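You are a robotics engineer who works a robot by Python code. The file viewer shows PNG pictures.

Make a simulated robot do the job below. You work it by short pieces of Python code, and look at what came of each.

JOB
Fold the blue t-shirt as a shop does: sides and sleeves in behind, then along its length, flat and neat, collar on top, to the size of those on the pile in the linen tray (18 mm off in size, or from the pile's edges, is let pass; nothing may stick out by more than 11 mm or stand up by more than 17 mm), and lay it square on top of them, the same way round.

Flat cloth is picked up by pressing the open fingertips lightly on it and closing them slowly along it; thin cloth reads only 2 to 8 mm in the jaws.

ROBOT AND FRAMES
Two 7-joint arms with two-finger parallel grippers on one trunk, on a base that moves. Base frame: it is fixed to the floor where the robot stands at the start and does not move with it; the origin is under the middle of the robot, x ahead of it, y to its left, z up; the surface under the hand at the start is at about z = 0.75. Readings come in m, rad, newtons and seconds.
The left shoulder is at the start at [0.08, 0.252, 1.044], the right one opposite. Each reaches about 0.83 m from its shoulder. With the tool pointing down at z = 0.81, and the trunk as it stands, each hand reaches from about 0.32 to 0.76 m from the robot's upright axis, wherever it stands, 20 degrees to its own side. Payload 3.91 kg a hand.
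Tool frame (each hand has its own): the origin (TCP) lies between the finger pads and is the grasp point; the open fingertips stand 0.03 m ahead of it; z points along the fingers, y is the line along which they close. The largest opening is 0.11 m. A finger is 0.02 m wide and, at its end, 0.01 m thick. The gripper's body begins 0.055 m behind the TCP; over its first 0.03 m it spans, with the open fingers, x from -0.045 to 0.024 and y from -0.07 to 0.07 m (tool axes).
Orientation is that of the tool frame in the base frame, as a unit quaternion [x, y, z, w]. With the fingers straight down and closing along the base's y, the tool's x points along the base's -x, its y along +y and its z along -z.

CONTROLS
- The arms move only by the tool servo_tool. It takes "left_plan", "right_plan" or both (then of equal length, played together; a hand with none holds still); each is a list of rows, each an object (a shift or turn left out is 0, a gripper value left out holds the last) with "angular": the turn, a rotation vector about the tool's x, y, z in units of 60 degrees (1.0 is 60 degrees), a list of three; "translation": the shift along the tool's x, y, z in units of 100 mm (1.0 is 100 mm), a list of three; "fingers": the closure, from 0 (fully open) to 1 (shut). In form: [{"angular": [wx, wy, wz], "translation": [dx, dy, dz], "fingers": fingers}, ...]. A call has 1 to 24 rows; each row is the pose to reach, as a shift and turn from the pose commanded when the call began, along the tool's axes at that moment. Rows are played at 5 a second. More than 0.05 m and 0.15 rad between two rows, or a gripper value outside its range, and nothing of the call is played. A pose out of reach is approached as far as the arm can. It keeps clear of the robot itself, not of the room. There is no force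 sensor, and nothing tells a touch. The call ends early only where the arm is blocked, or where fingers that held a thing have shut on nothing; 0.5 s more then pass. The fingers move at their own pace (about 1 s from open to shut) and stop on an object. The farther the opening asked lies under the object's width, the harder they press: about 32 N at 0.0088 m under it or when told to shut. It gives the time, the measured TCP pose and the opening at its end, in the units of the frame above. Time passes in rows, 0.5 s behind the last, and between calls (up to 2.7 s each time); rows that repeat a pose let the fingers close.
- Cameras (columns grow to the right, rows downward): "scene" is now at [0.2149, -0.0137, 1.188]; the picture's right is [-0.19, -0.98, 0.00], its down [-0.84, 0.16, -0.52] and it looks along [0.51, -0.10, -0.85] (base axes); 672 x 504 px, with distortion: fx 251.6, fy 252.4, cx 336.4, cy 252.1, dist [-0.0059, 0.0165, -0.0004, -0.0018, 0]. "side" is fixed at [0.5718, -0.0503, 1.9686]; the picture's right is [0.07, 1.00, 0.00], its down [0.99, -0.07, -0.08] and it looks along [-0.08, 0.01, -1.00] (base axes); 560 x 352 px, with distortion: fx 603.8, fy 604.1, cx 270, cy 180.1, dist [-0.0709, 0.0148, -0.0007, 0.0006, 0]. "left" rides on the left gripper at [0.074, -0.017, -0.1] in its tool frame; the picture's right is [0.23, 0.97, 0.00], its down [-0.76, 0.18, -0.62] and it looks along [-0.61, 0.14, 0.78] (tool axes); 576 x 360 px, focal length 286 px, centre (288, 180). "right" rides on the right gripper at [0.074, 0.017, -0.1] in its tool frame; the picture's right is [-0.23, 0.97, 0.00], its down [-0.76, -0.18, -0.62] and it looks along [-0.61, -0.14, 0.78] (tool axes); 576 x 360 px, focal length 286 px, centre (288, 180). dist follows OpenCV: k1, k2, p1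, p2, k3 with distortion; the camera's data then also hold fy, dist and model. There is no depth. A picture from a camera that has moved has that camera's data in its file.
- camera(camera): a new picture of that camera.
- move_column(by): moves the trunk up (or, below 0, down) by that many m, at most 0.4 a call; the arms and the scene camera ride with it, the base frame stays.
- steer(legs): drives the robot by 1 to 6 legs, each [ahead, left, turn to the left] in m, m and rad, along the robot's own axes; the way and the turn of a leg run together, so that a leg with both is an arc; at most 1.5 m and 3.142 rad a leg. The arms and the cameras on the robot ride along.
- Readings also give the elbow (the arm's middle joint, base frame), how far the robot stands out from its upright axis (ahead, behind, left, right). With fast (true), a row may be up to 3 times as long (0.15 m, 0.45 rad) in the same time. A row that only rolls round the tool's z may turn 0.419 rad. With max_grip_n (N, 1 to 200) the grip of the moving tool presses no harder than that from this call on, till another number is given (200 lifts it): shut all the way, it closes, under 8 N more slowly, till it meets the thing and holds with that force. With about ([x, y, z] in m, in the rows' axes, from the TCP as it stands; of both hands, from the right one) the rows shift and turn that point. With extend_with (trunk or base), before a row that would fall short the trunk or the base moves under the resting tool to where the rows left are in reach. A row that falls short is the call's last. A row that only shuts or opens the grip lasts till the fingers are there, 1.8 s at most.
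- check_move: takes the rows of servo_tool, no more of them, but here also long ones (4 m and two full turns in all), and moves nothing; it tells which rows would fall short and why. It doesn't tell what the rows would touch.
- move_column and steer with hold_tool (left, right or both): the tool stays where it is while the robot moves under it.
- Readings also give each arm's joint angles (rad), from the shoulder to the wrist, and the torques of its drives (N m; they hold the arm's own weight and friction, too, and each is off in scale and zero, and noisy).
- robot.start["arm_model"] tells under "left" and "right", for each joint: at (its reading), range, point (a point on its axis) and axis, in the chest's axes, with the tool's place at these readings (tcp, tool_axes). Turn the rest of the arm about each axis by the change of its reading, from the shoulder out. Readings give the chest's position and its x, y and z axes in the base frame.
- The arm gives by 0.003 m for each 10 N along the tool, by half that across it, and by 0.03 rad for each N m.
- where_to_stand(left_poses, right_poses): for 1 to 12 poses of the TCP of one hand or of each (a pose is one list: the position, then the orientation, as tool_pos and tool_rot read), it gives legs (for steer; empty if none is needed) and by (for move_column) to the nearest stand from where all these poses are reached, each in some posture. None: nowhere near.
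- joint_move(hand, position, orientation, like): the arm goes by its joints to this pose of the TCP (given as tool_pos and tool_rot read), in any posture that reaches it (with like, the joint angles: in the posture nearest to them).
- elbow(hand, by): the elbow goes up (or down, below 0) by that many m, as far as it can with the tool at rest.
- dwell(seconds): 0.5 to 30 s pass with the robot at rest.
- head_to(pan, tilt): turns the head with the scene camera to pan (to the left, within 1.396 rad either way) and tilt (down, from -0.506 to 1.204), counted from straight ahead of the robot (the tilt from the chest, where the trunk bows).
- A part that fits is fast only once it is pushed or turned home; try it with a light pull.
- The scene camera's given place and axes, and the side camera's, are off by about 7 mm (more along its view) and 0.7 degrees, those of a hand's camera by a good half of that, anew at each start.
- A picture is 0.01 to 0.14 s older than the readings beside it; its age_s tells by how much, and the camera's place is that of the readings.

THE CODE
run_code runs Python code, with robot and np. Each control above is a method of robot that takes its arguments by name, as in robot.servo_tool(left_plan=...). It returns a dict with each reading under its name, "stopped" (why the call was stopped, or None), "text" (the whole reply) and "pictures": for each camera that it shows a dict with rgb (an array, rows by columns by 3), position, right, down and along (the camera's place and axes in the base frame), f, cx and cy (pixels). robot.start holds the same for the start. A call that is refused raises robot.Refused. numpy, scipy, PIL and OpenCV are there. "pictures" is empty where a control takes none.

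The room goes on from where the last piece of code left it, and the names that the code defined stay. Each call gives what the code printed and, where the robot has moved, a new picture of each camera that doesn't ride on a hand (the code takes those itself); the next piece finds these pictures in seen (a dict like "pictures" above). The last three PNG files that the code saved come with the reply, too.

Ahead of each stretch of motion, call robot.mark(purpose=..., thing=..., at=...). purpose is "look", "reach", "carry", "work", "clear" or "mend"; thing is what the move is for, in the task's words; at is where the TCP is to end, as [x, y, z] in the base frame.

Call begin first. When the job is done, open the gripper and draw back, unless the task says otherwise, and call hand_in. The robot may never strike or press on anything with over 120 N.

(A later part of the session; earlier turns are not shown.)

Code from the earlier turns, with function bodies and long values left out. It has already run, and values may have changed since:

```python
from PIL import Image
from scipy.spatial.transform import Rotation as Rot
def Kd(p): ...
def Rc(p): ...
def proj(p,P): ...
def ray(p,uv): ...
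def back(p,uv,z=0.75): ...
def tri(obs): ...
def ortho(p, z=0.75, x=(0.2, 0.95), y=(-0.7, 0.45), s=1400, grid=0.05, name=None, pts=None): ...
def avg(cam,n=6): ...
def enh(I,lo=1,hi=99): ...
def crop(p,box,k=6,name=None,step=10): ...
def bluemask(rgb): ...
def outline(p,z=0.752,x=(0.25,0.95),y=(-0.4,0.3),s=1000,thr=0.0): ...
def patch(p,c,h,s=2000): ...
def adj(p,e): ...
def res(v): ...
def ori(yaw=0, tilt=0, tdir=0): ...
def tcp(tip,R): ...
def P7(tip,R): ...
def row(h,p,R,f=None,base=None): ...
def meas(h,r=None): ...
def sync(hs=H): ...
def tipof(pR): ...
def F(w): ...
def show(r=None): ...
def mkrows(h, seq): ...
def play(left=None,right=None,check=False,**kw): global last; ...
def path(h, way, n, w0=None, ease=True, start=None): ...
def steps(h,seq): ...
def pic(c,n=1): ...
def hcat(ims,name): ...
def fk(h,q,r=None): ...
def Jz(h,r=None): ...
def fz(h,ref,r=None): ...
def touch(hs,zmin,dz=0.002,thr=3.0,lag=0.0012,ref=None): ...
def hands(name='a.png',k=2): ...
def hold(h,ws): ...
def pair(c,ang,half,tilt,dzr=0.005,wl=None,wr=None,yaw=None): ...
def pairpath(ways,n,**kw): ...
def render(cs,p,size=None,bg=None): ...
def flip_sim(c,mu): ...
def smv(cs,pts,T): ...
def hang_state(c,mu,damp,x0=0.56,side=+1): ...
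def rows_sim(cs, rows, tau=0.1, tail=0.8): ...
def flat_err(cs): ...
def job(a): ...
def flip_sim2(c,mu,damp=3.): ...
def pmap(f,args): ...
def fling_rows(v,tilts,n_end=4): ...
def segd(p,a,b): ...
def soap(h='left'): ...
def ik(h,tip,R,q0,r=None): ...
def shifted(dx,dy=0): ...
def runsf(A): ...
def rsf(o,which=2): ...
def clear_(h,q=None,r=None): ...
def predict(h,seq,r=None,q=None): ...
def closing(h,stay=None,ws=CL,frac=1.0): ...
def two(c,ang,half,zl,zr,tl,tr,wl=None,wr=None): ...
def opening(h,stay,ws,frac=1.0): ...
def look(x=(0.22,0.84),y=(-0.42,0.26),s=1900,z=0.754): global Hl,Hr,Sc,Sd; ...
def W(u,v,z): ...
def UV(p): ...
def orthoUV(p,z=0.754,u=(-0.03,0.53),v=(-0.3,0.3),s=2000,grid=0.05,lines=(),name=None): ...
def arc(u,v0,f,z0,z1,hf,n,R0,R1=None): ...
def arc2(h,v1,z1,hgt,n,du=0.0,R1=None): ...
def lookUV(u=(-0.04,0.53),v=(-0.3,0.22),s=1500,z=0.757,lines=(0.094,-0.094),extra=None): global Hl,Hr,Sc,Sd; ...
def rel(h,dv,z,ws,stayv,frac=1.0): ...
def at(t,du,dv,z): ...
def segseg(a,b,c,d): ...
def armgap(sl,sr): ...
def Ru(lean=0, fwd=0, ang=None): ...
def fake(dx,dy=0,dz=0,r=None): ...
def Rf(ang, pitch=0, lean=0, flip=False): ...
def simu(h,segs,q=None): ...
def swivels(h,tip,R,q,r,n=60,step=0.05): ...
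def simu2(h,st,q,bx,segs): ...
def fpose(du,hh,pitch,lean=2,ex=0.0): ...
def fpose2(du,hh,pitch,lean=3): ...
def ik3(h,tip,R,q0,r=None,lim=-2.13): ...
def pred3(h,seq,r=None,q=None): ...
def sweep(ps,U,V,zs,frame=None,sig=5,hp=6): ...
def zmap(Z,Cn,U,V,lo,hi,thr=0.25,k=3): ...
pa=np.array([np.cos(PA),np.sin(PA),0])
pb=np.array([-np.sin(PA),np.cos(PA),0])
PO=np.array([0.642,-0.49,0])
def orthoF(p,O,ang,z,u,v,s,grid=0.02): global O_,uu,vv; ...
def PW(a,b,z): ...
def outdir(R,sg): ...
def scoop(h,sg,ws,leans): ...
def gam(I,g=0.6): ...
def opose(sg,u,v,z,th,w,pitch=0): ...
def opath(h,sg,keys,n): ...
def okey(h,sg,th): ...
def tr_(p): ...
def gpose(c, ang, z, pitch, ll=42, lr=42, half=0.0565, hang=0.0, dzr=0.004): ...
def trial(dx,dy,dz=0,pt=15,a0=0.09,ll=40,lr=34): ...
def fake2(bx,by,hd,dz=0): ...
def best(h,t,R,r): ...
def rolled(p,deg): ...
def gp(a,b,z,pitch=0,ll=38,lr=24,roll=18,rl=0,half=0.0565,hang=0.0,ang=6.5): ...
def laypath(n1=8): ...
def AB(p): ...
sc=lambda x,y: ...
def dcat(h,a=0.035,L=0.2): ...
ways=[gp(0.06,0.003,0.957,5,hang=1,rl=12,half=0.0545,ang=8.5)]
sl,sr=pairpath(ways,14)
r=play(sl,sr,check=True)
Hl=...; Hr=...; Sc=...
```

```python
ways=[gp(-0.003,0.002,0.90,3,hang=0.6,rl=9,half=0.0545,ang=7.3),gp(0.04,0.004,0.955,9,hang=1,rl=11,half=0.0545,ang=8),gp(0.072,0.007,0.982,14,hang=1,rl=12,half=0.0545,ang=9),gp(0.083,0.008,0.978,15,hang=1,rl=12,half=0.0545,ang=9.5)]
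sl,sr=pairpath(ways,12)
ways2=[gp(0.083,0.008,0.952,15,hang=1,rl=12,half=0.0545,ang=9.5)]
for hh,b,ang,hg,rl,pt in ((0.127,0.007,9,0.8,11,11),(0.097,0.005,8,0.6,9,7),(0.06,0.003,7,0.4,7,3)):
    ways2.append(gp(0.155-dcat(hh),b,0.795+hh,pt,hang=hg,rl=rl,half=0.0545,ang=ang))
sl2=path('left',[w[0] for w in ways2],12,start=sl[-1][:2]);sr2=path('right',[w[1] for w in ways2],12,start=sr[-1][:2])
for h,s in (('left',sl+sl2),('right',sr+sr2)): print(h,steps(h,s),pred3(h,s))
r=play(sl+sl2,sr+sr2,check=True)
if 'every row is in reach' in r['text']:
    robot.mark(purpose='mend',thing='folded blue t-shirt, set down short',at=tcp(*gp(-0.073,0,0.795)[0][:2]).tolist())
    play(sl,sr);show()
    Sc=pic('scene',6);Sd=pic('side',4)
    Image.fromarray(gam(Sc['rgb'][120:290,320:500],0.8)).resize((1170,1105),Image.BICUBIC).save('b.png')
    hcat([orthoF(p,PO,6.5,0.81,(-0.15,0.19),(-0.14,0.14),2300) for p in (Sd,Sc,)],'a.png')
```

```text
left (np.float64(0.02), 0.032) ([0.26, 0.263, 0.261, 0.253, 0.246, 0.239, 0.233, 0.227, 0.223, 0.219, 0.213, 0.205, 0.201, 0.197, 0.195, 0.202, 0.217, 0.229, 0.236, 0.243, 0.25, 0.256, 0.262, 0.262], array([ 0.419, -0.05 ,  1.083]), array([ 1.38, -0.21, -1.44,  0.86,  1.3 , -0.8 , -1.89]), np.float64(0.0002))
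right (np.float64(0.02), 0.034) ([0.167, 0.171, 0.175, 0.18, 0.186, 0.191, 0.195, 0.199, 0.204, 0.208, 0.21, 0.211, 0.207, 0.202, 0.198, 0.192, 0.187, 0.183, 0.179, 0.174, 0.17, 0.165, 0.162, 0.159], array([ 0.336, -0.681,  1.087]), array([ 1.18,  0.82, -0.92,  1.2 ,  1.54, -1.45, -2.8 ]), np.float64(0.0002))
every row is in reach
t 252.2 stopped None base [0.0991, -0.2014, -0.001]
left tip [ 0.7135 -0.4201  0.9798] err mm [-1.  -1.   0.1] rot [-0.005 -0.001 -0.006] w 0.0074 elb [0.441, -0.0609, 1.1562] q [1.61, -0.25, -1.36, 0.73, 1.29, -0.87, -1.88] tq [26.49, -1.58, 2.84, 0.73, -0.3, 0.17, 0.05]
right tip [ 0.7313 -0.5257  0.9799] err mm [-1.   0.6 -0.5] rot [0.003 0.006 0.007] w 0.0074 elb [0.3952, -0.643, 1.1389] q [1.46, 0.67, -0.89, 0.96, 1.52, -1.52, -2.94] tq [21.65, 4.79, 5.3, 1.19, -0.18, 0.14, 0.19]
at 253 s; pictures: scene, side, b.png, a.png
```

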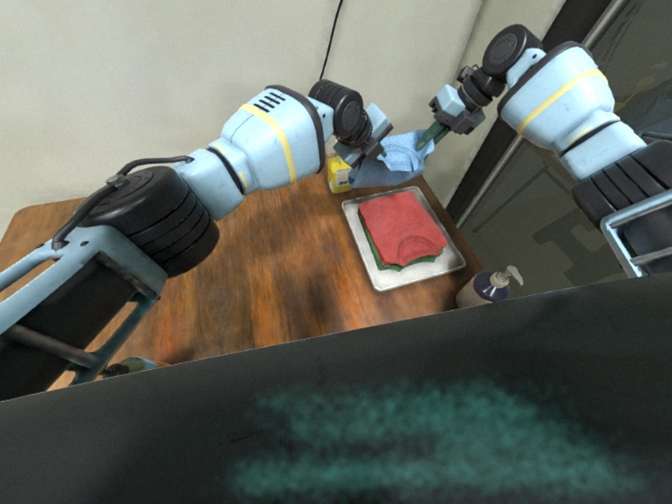

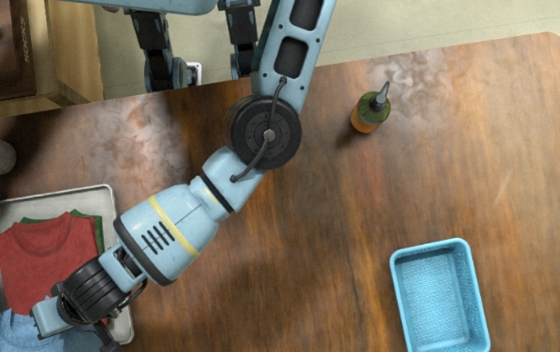

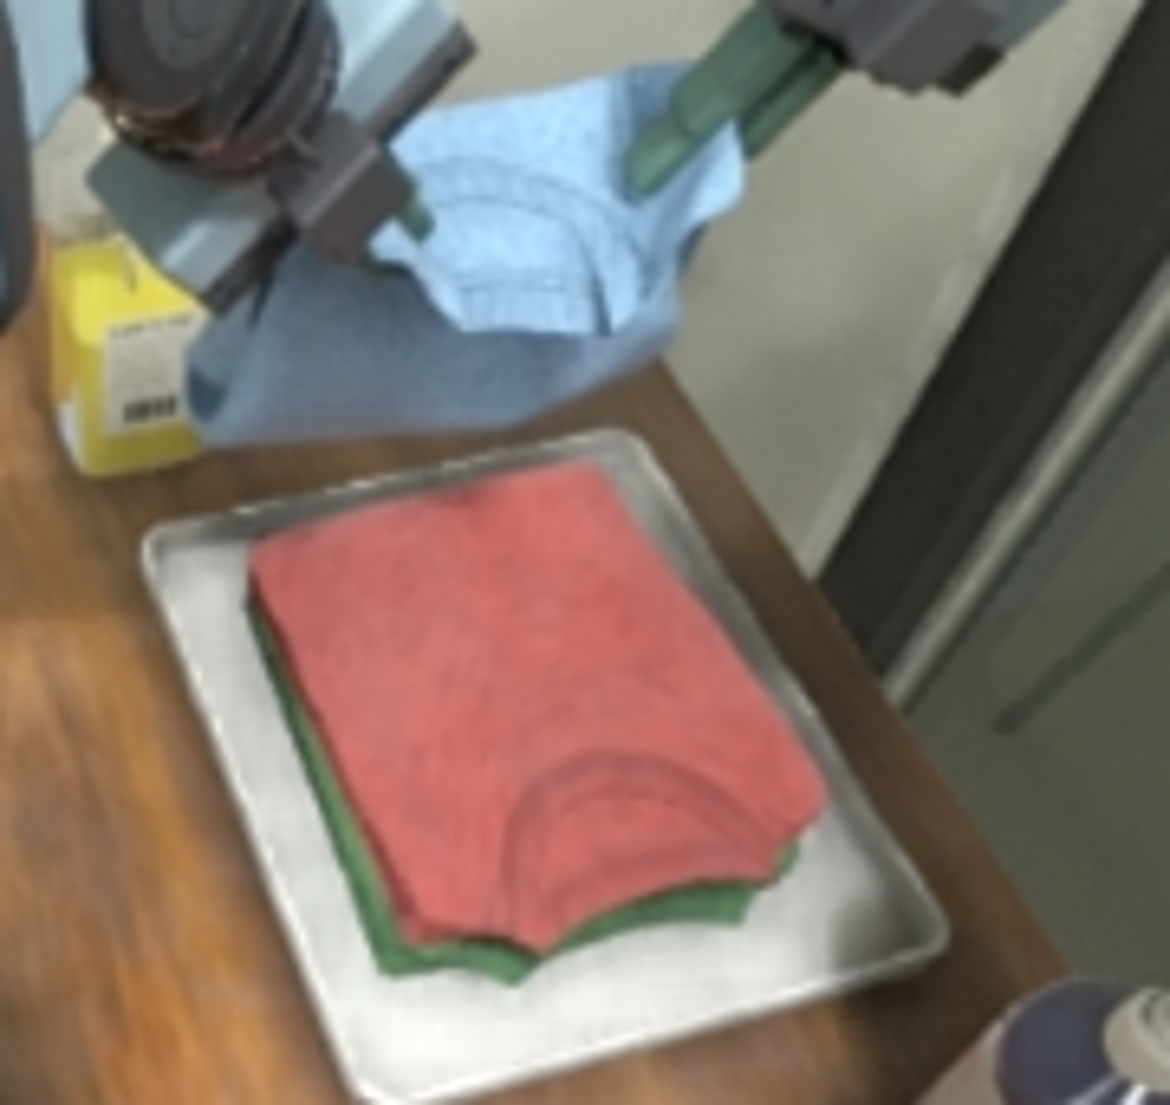

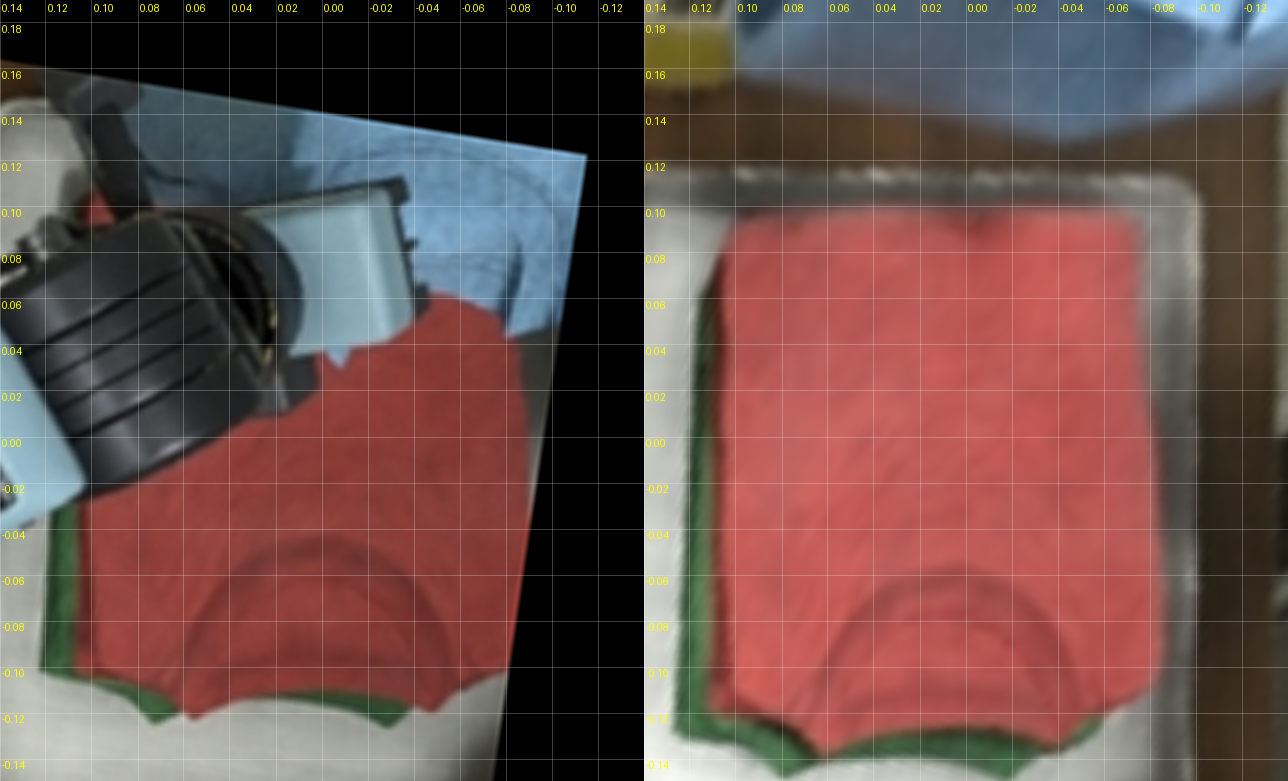

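```python
robot.mark(purpose='carry',thing='folded blue t-shirt',at=tcp(*gp(-0.073,0,0.795)[0][:2]).tolist())
ways2=[gp(0.083,0.007,0.948,15,hang=1,rl=12,half=0.0545,ang=9.5)]
for hh,b,ang,hg,rl,pt in ((0.122,0.006,9,0.8,11,11),(0.09,0.005,8,0.6,9,6),(0.05,0.003,7,0.3,6,2)):
    ways2.append(gp(0.152-dcat(hh),b,0.795+hh,pt,hang=hg,rl=rl,half=0.0545,ang=ang));print(0.152-dcat(hh))
sl,sr=pairpath(ways2,13)
play(sl,sr);show();print(clear_('right'))
def lookP(z=0.805):
    global Hl,Hr,Sc,Sd
    Hl,Hr=hands('c.png');Sc=pic('scene',6);Sd=pic('side',4)
    Image.fromarray(gam(Sc['rgb'][150:310,320:500],0.8)).resize((1170,1040),Image.BICUBIC).save('b.png')
    hcat([orthoF(p,PO,6.5,z,(-0.16,0.17),(-0.14,0.14),2500) for p in (Sd,Sc)],'a.png')
lookP()
```

```text
0.028700630349876674
0.0038931447830640176
-0.02426819278336942
t 255.9 stopped None base [0.0991, -0.2014, -0.001]
left tip [ 0.609  -0.437   0.8466] err mm [-0.8 -1.   1. ] rot [-0.006 -0.004 -0.007] w 0.0074 elb [0.417, -0.048, 1.0768] q [1.36, -0.2, -1.46, 0.88, 1.3, -0.79, -1.9] tq [22.57, -6.75, 2.99, 1.32, 0.19, 0.14, -0.04]
right tip [ 0.6255 -0.5436  0.8489] err mm [0.2 0.1 0.4] rot [ 0.002 -0.003  0.007] w 0.0074 elb [0.331, -0.684, 1.0851] q [1.16, 0.83, -0.94, 1.21, 1.55, -1.44, -2.81] tq [17.6, 7.21, 6.1, -0.07, -0.15, -0.25, 0.22]
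0.156
at 256 s; pictures: scene, side, c.png, b.png, a.png
```

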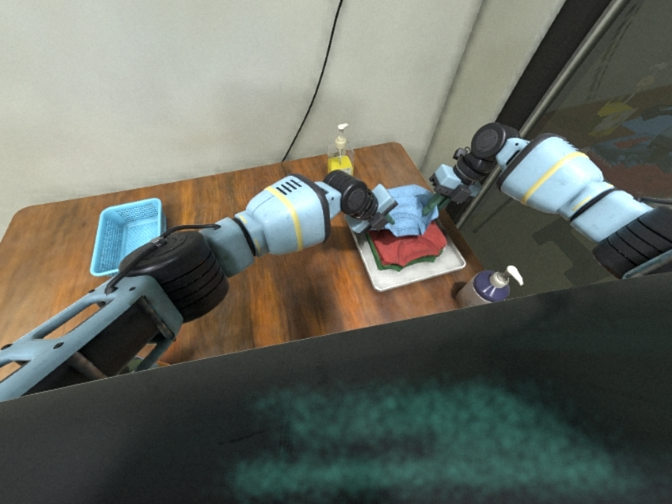

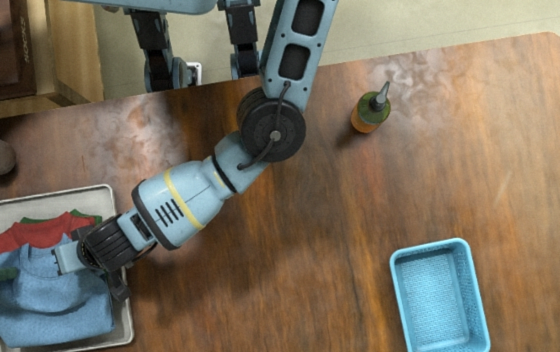

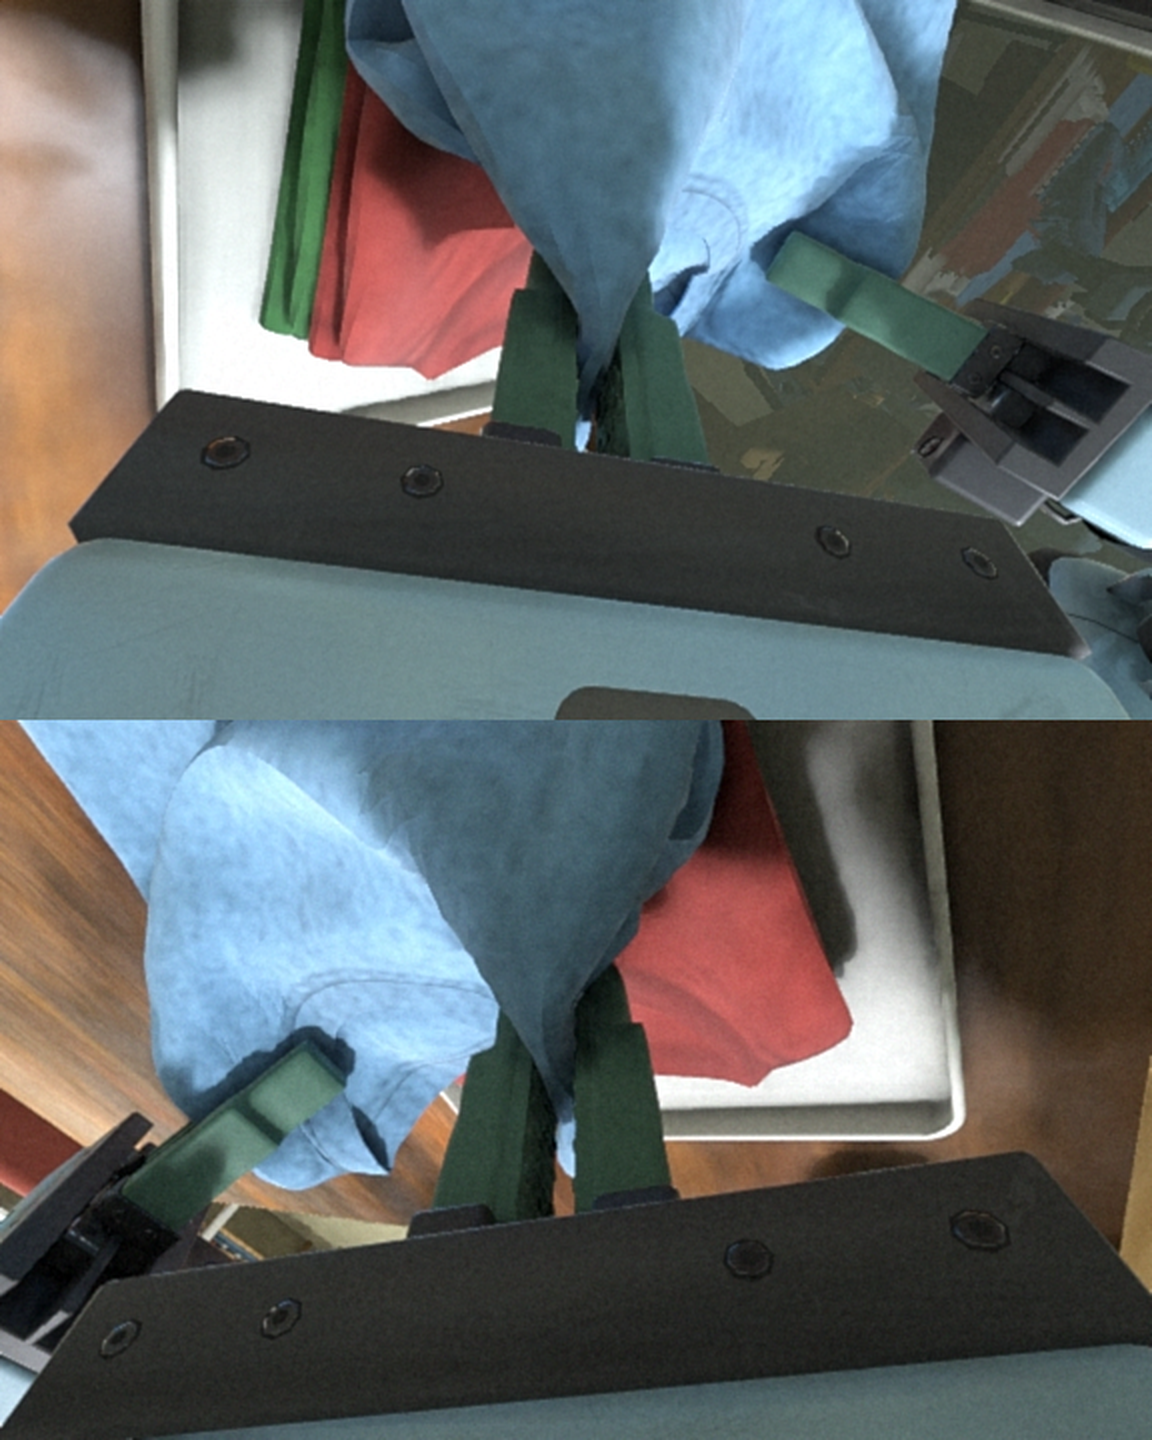

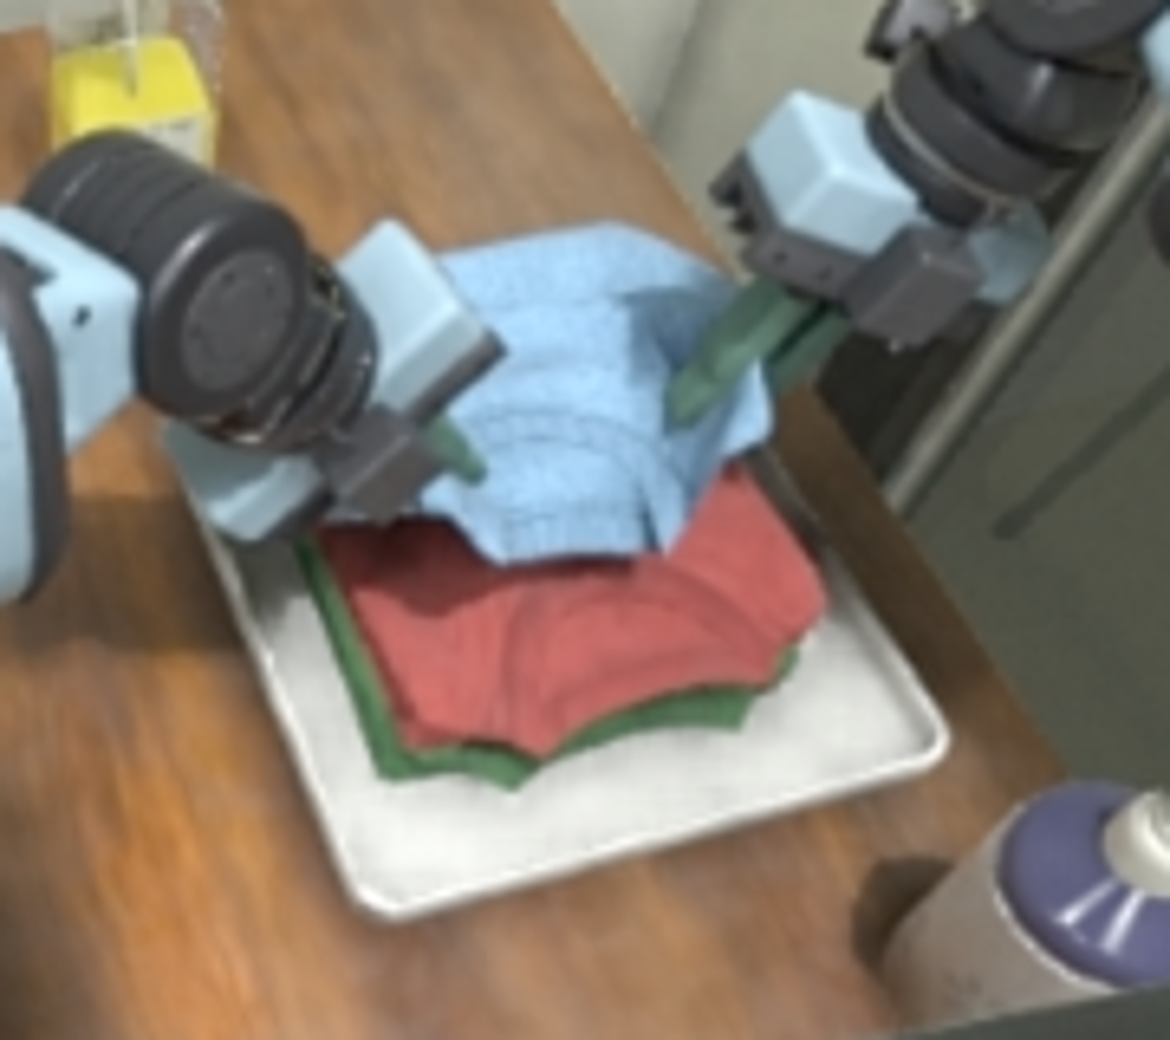

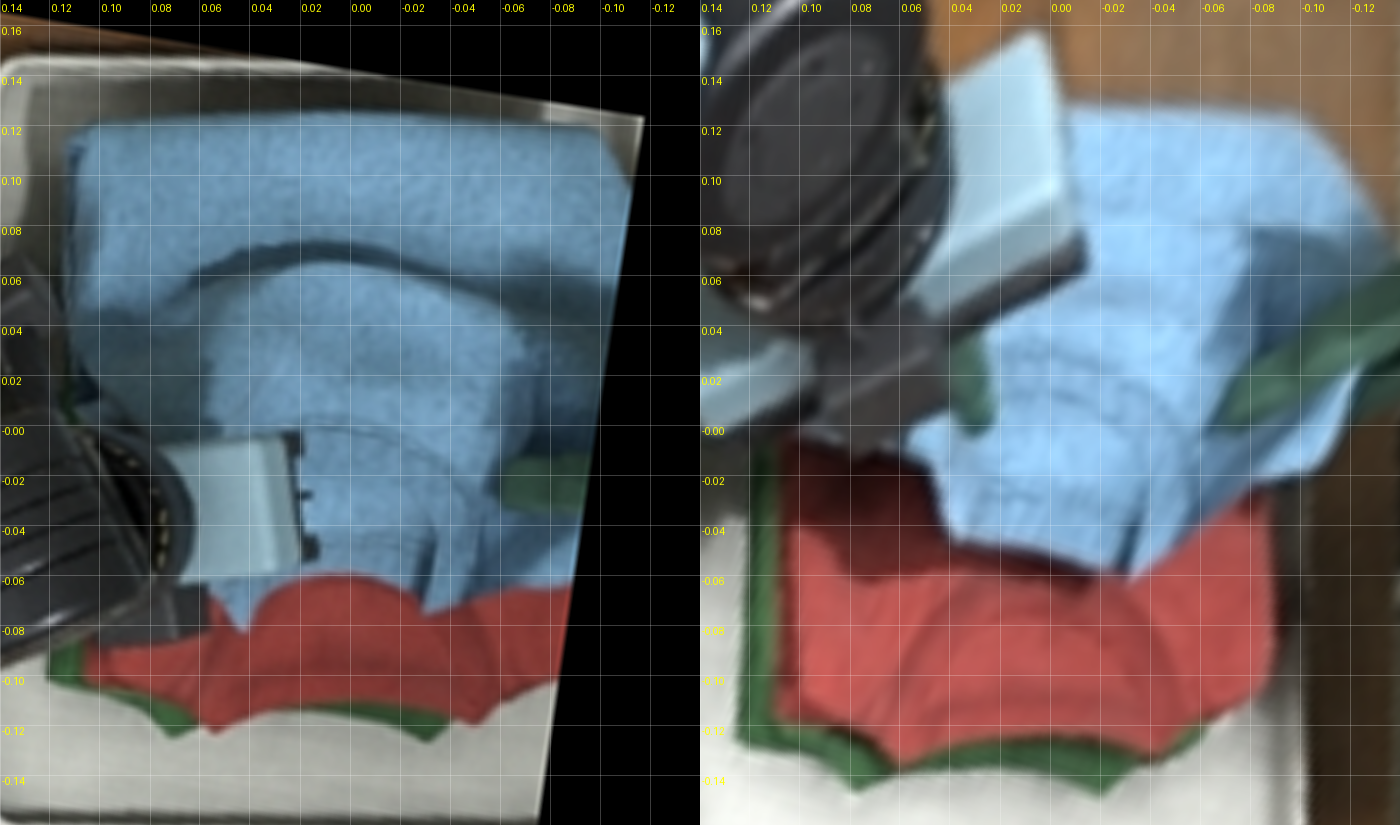

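```python
ways=[gp(-0.055,0.001,0.822,0,hang=0.1,rl=4,roll=16,lr=26,half=0.055,ang=6.7),gp(-0.073,0.0,0.80,0,hang=0,rl=2,roll=15,lr=27,half=0.055,ang=6.5)]
sl,sr=pairpath(ways,7)
for h,s in (('left',sl),('right',sr)): print(h,steps(h,s),pred3(h,s))
r=play(sl,sr,check=True)
if 'every row is in reach' in r['text']:
    play(sl,sr);show();print(clear_('right'));lookP()
```

```text
left (np.float64(0.012), 0.015) ([0.255, 0.252, 0.248, 0.245, 0.242, 0.24, 0.239], array([ 0.403, -0.045,  1.051]), array([ 1.27, -0.19, -1.53,  0.94,  1.23, -0.73, -1.87]), np.float64(0.0002))
right (np.float64(0.012), 0.015) ([0.154, 0.151, 0.148, 0.143, 0.139, 0.134, 0.131], array([ 0.297, -0.701,  1.07 ]), array([ 1.02,  0.9 , -0.93,  1.28,  1.61, -1.36, -2.89]), np.float64(0.0001))
every row is in reach
t 257.8 stopped None base [0.0991, -0.2014, 0.001]
left tip [ 0.5618 -0.4439  0.8024] err mm [-0.   0.1  2.3] rot [-0.006 -0.006  0.   ] w 0.0077 elb [0.4021, -0.0429, 1.0501] q [1.26, -0.19, -1.52, 0.95, 1.21, -0.73, -1.86] tq [17.9, -7.32, 1.51, 1.81, 0.27, -0.54, -0.08]
right tip [ 0.5797 -0.5516  0.8084] err mm [2.1 1.  4.4] rot [ 0.007 -0.011 -0.002] w 0.0077 elb [0.2961, -0.701, 1.0698] q [1.01, 0.9, -0.91, 1.29, 1.61, -1.36, -2.89] tq [11.18, 9.77, 2.86, -0.88, -0.88, -0.86, 0.31]
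0.133
at 261 s; pictures: scene, side, c.png, b.png, a.png
```

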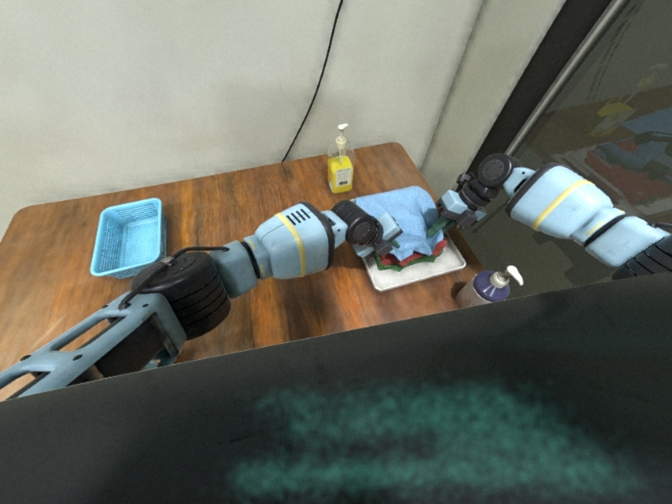

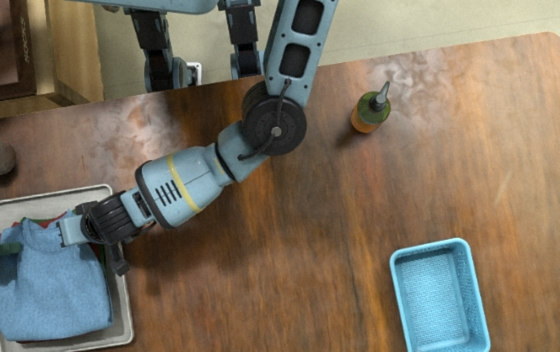

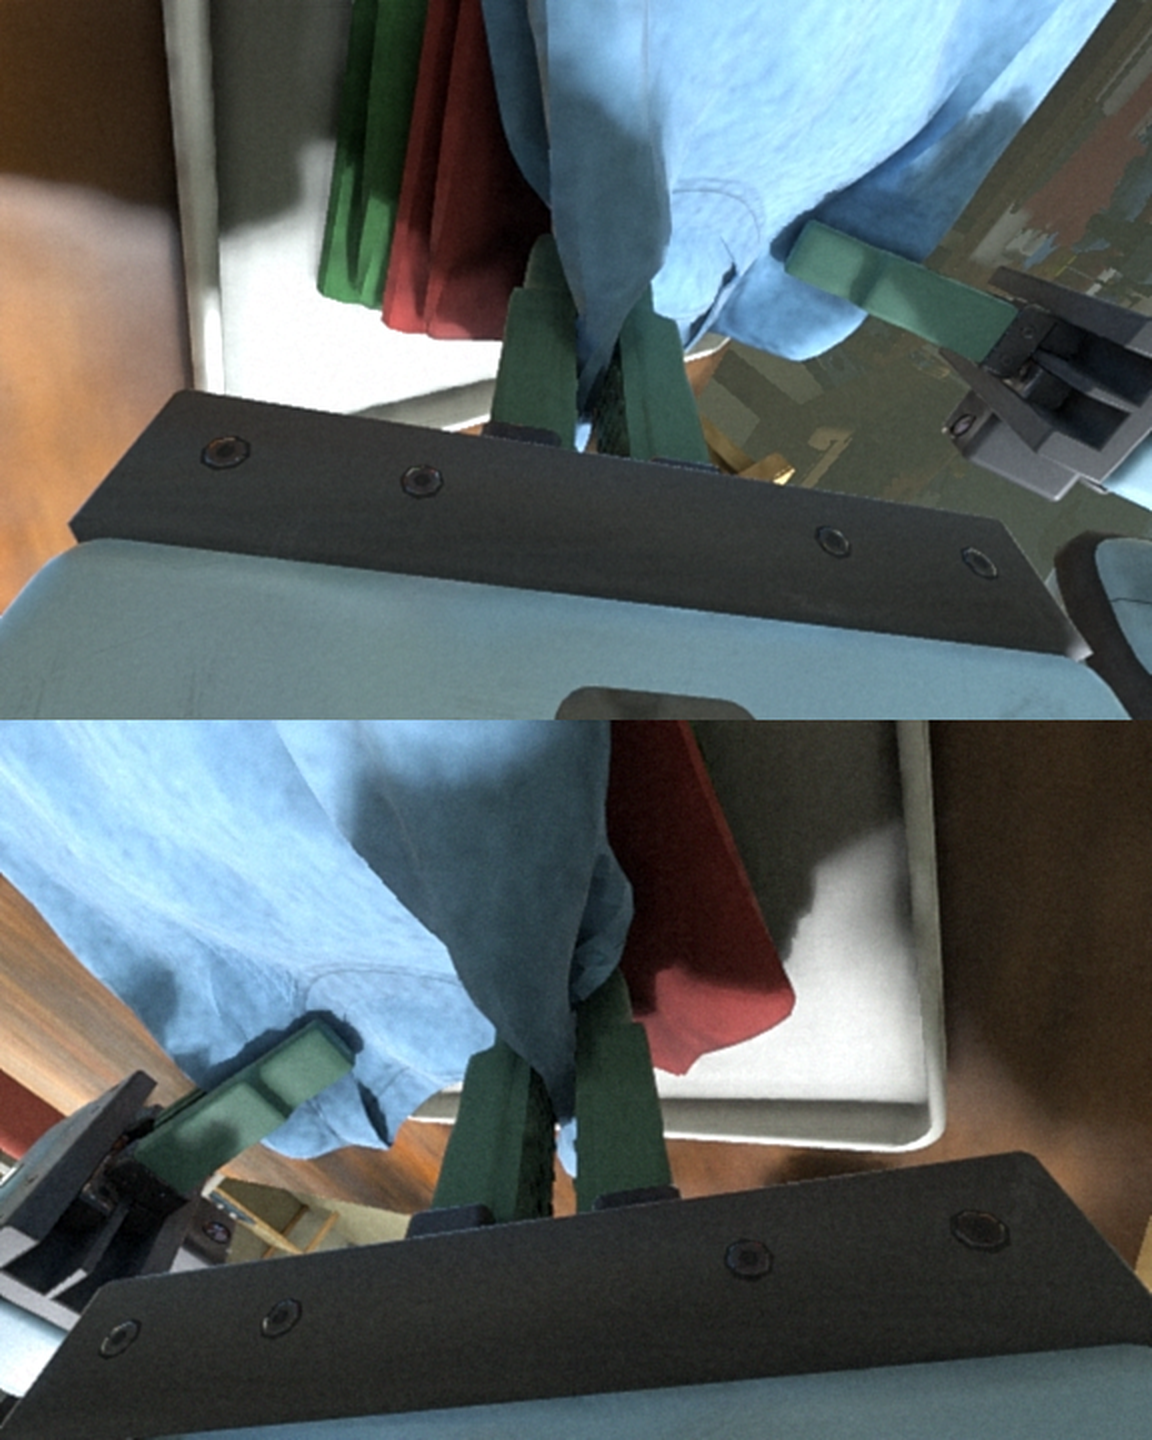

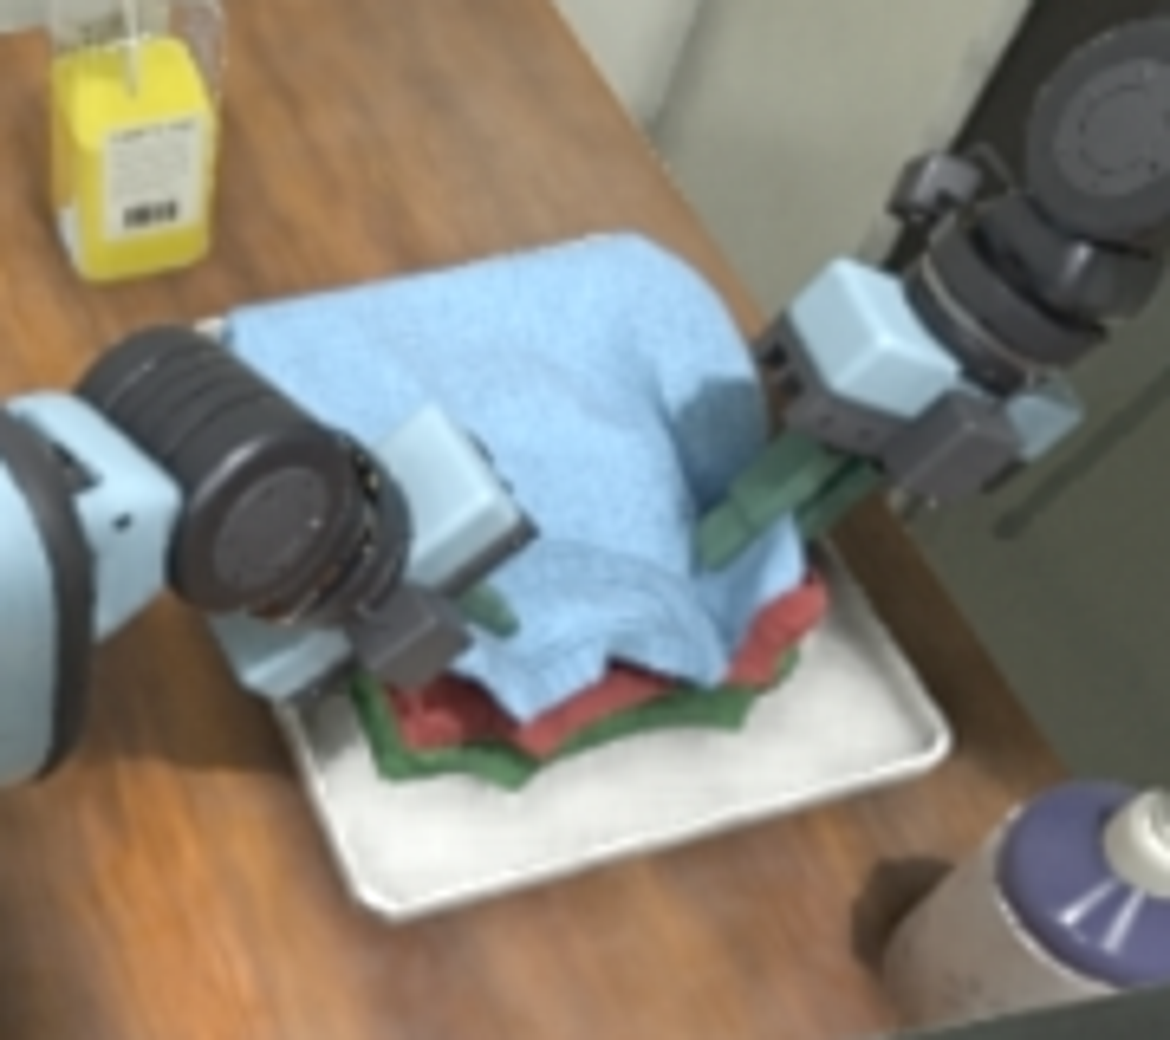

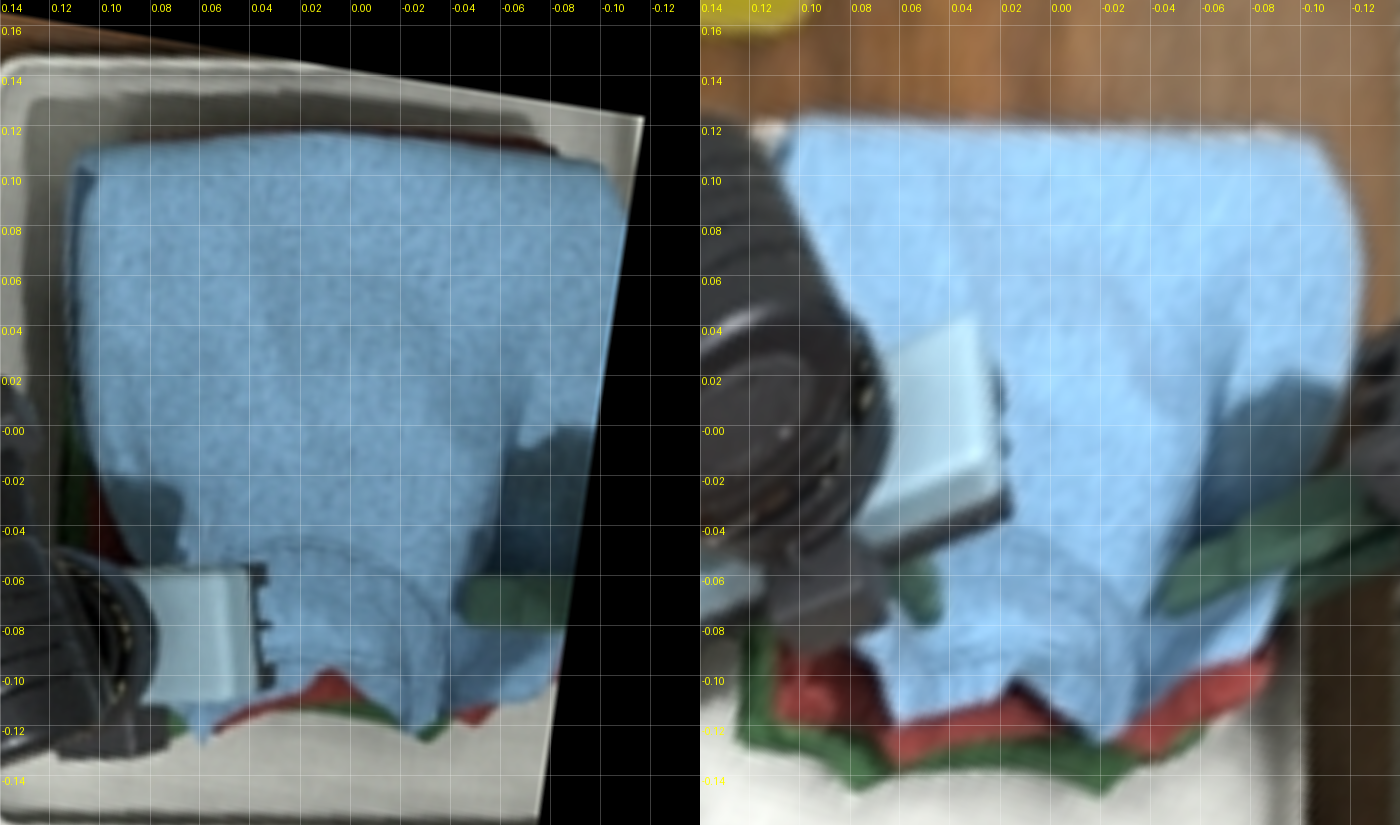

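```python
def pout(R,sg): y=R.as_matrix()[:,1];return y*np.sign(y@pb)*sg
def Rp(sg,lean,roll,pitch=0,ang=9.5): return Rf(ang,pitch,sg*lean,True)*Rot.from_rotvec([0,0,np.radians(roll)])
def relseq(h,sg,keys,n):
    # keys: outward shift, rise, lean, roll, opening of the lower finger's pad edge
    from scipy.interpolate import PchipInterpolator
    m=meas(h);p0=tipof(m)+pout(m[1],sg)*0.004;K=np.array(keys,float);s=np.linspace(0,1,len(K));out=[]
    for db,dz,l,ro,w in PchipInterpolator(s,K)(np.arange(1,n+1)/n):
        R=Rp(sg,l,ro);out.append((p0+sg*db*pb+[0,0,dz]-pout(R,sg)*w/2,R,max(w,0.013)))
    return out
sl=relseq('left',1,[(0,0.0005,38,-2,0.008),(0.012,0.001,38,-2,0.024),(0.032,0.001,38,-2,0.044),(0.058,0.002,38,-2,0.05),(0.085,0.008,38,-2,0.05)],12)
sr=relseq('right',-1,[(0,0.0005,27,15,0.008),(0.012,0.001,29,18,0.023),(0.032,0.001,32,24,0.044),(0.058,0.002,34,30,0.052),(0.085,0.008,34,34,0.054)],12)
for h,s in (('left',sl),('right',sr)): print(h,steps(h,s),pred3(h,s))
r=play(sl,sr,check=True)
if 'every row is in reach' in r['text']:
    robot.mark(purpose='clear',thing='folded blue t-shirt',at=tcp(*sl[-1][:2]).tolist())
    play(sl,sr);show();print(clear_('right'));lookP(0.812)
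```

```text
left (np.float64(0.009), 0.0) ([0.237, 0.235, 0.233, 0.23, 0.227, 0.222, 0.216, 0.209, 0.201, 0.194, 0.188, 0.182], array([0.418, 0.039, 1.051]), array([ 1.29,  0.06, -1.52,  1.3 ,  1.16, -0.79, -1.73]), np.float64(0.0001))
right (np.float64(0.01), 0.042) ([0.134, 0.135, 0.136, 0.137, 0.138, 0.139, 0.141, 0.143, 0.145, 0.148, 0.151, 0.154], array([ 0.326, -0.686,  1.083]), array([ 1.13,  0.84, -0.88,  0.87,  1.72, -1.54, -2.87]), np.float64(0.0002))
every row is in reach
t 267.3 stopped None base [0.0991, -0.2014, -0.001]
left tip [ 0.5538 -0.3753  0.8246] err mm [-1.9  0.3  1.4] rot [0.002 0.002 0.004] w 0.0496 elb [0.421, 0.041, 1.0528] q [1.31, 0.06, -1.54, 1.32, 1.15, -0.79, -1.7] tq [21.03, -5.63, 4.0, 2.21, 0.14, 0.5, -0.12]
right tip [ 0.6002 -0.6186  0.8277] err mm [-0.5  0.2  0.6] rot [-0.003  0.001  0.003] w 0.0547 elb [0.3251, -0.6869, 1.0811] q [1.13, 0.84, -0.86, 0.88, 1.7, -1.55, -2.86] tq [16.69, 8.21, 5.06, 1.16, 0.62, -0.27, 0.18]
0.153
at 267 s; pictures: scene, side, c.png, b.png, a.png
```

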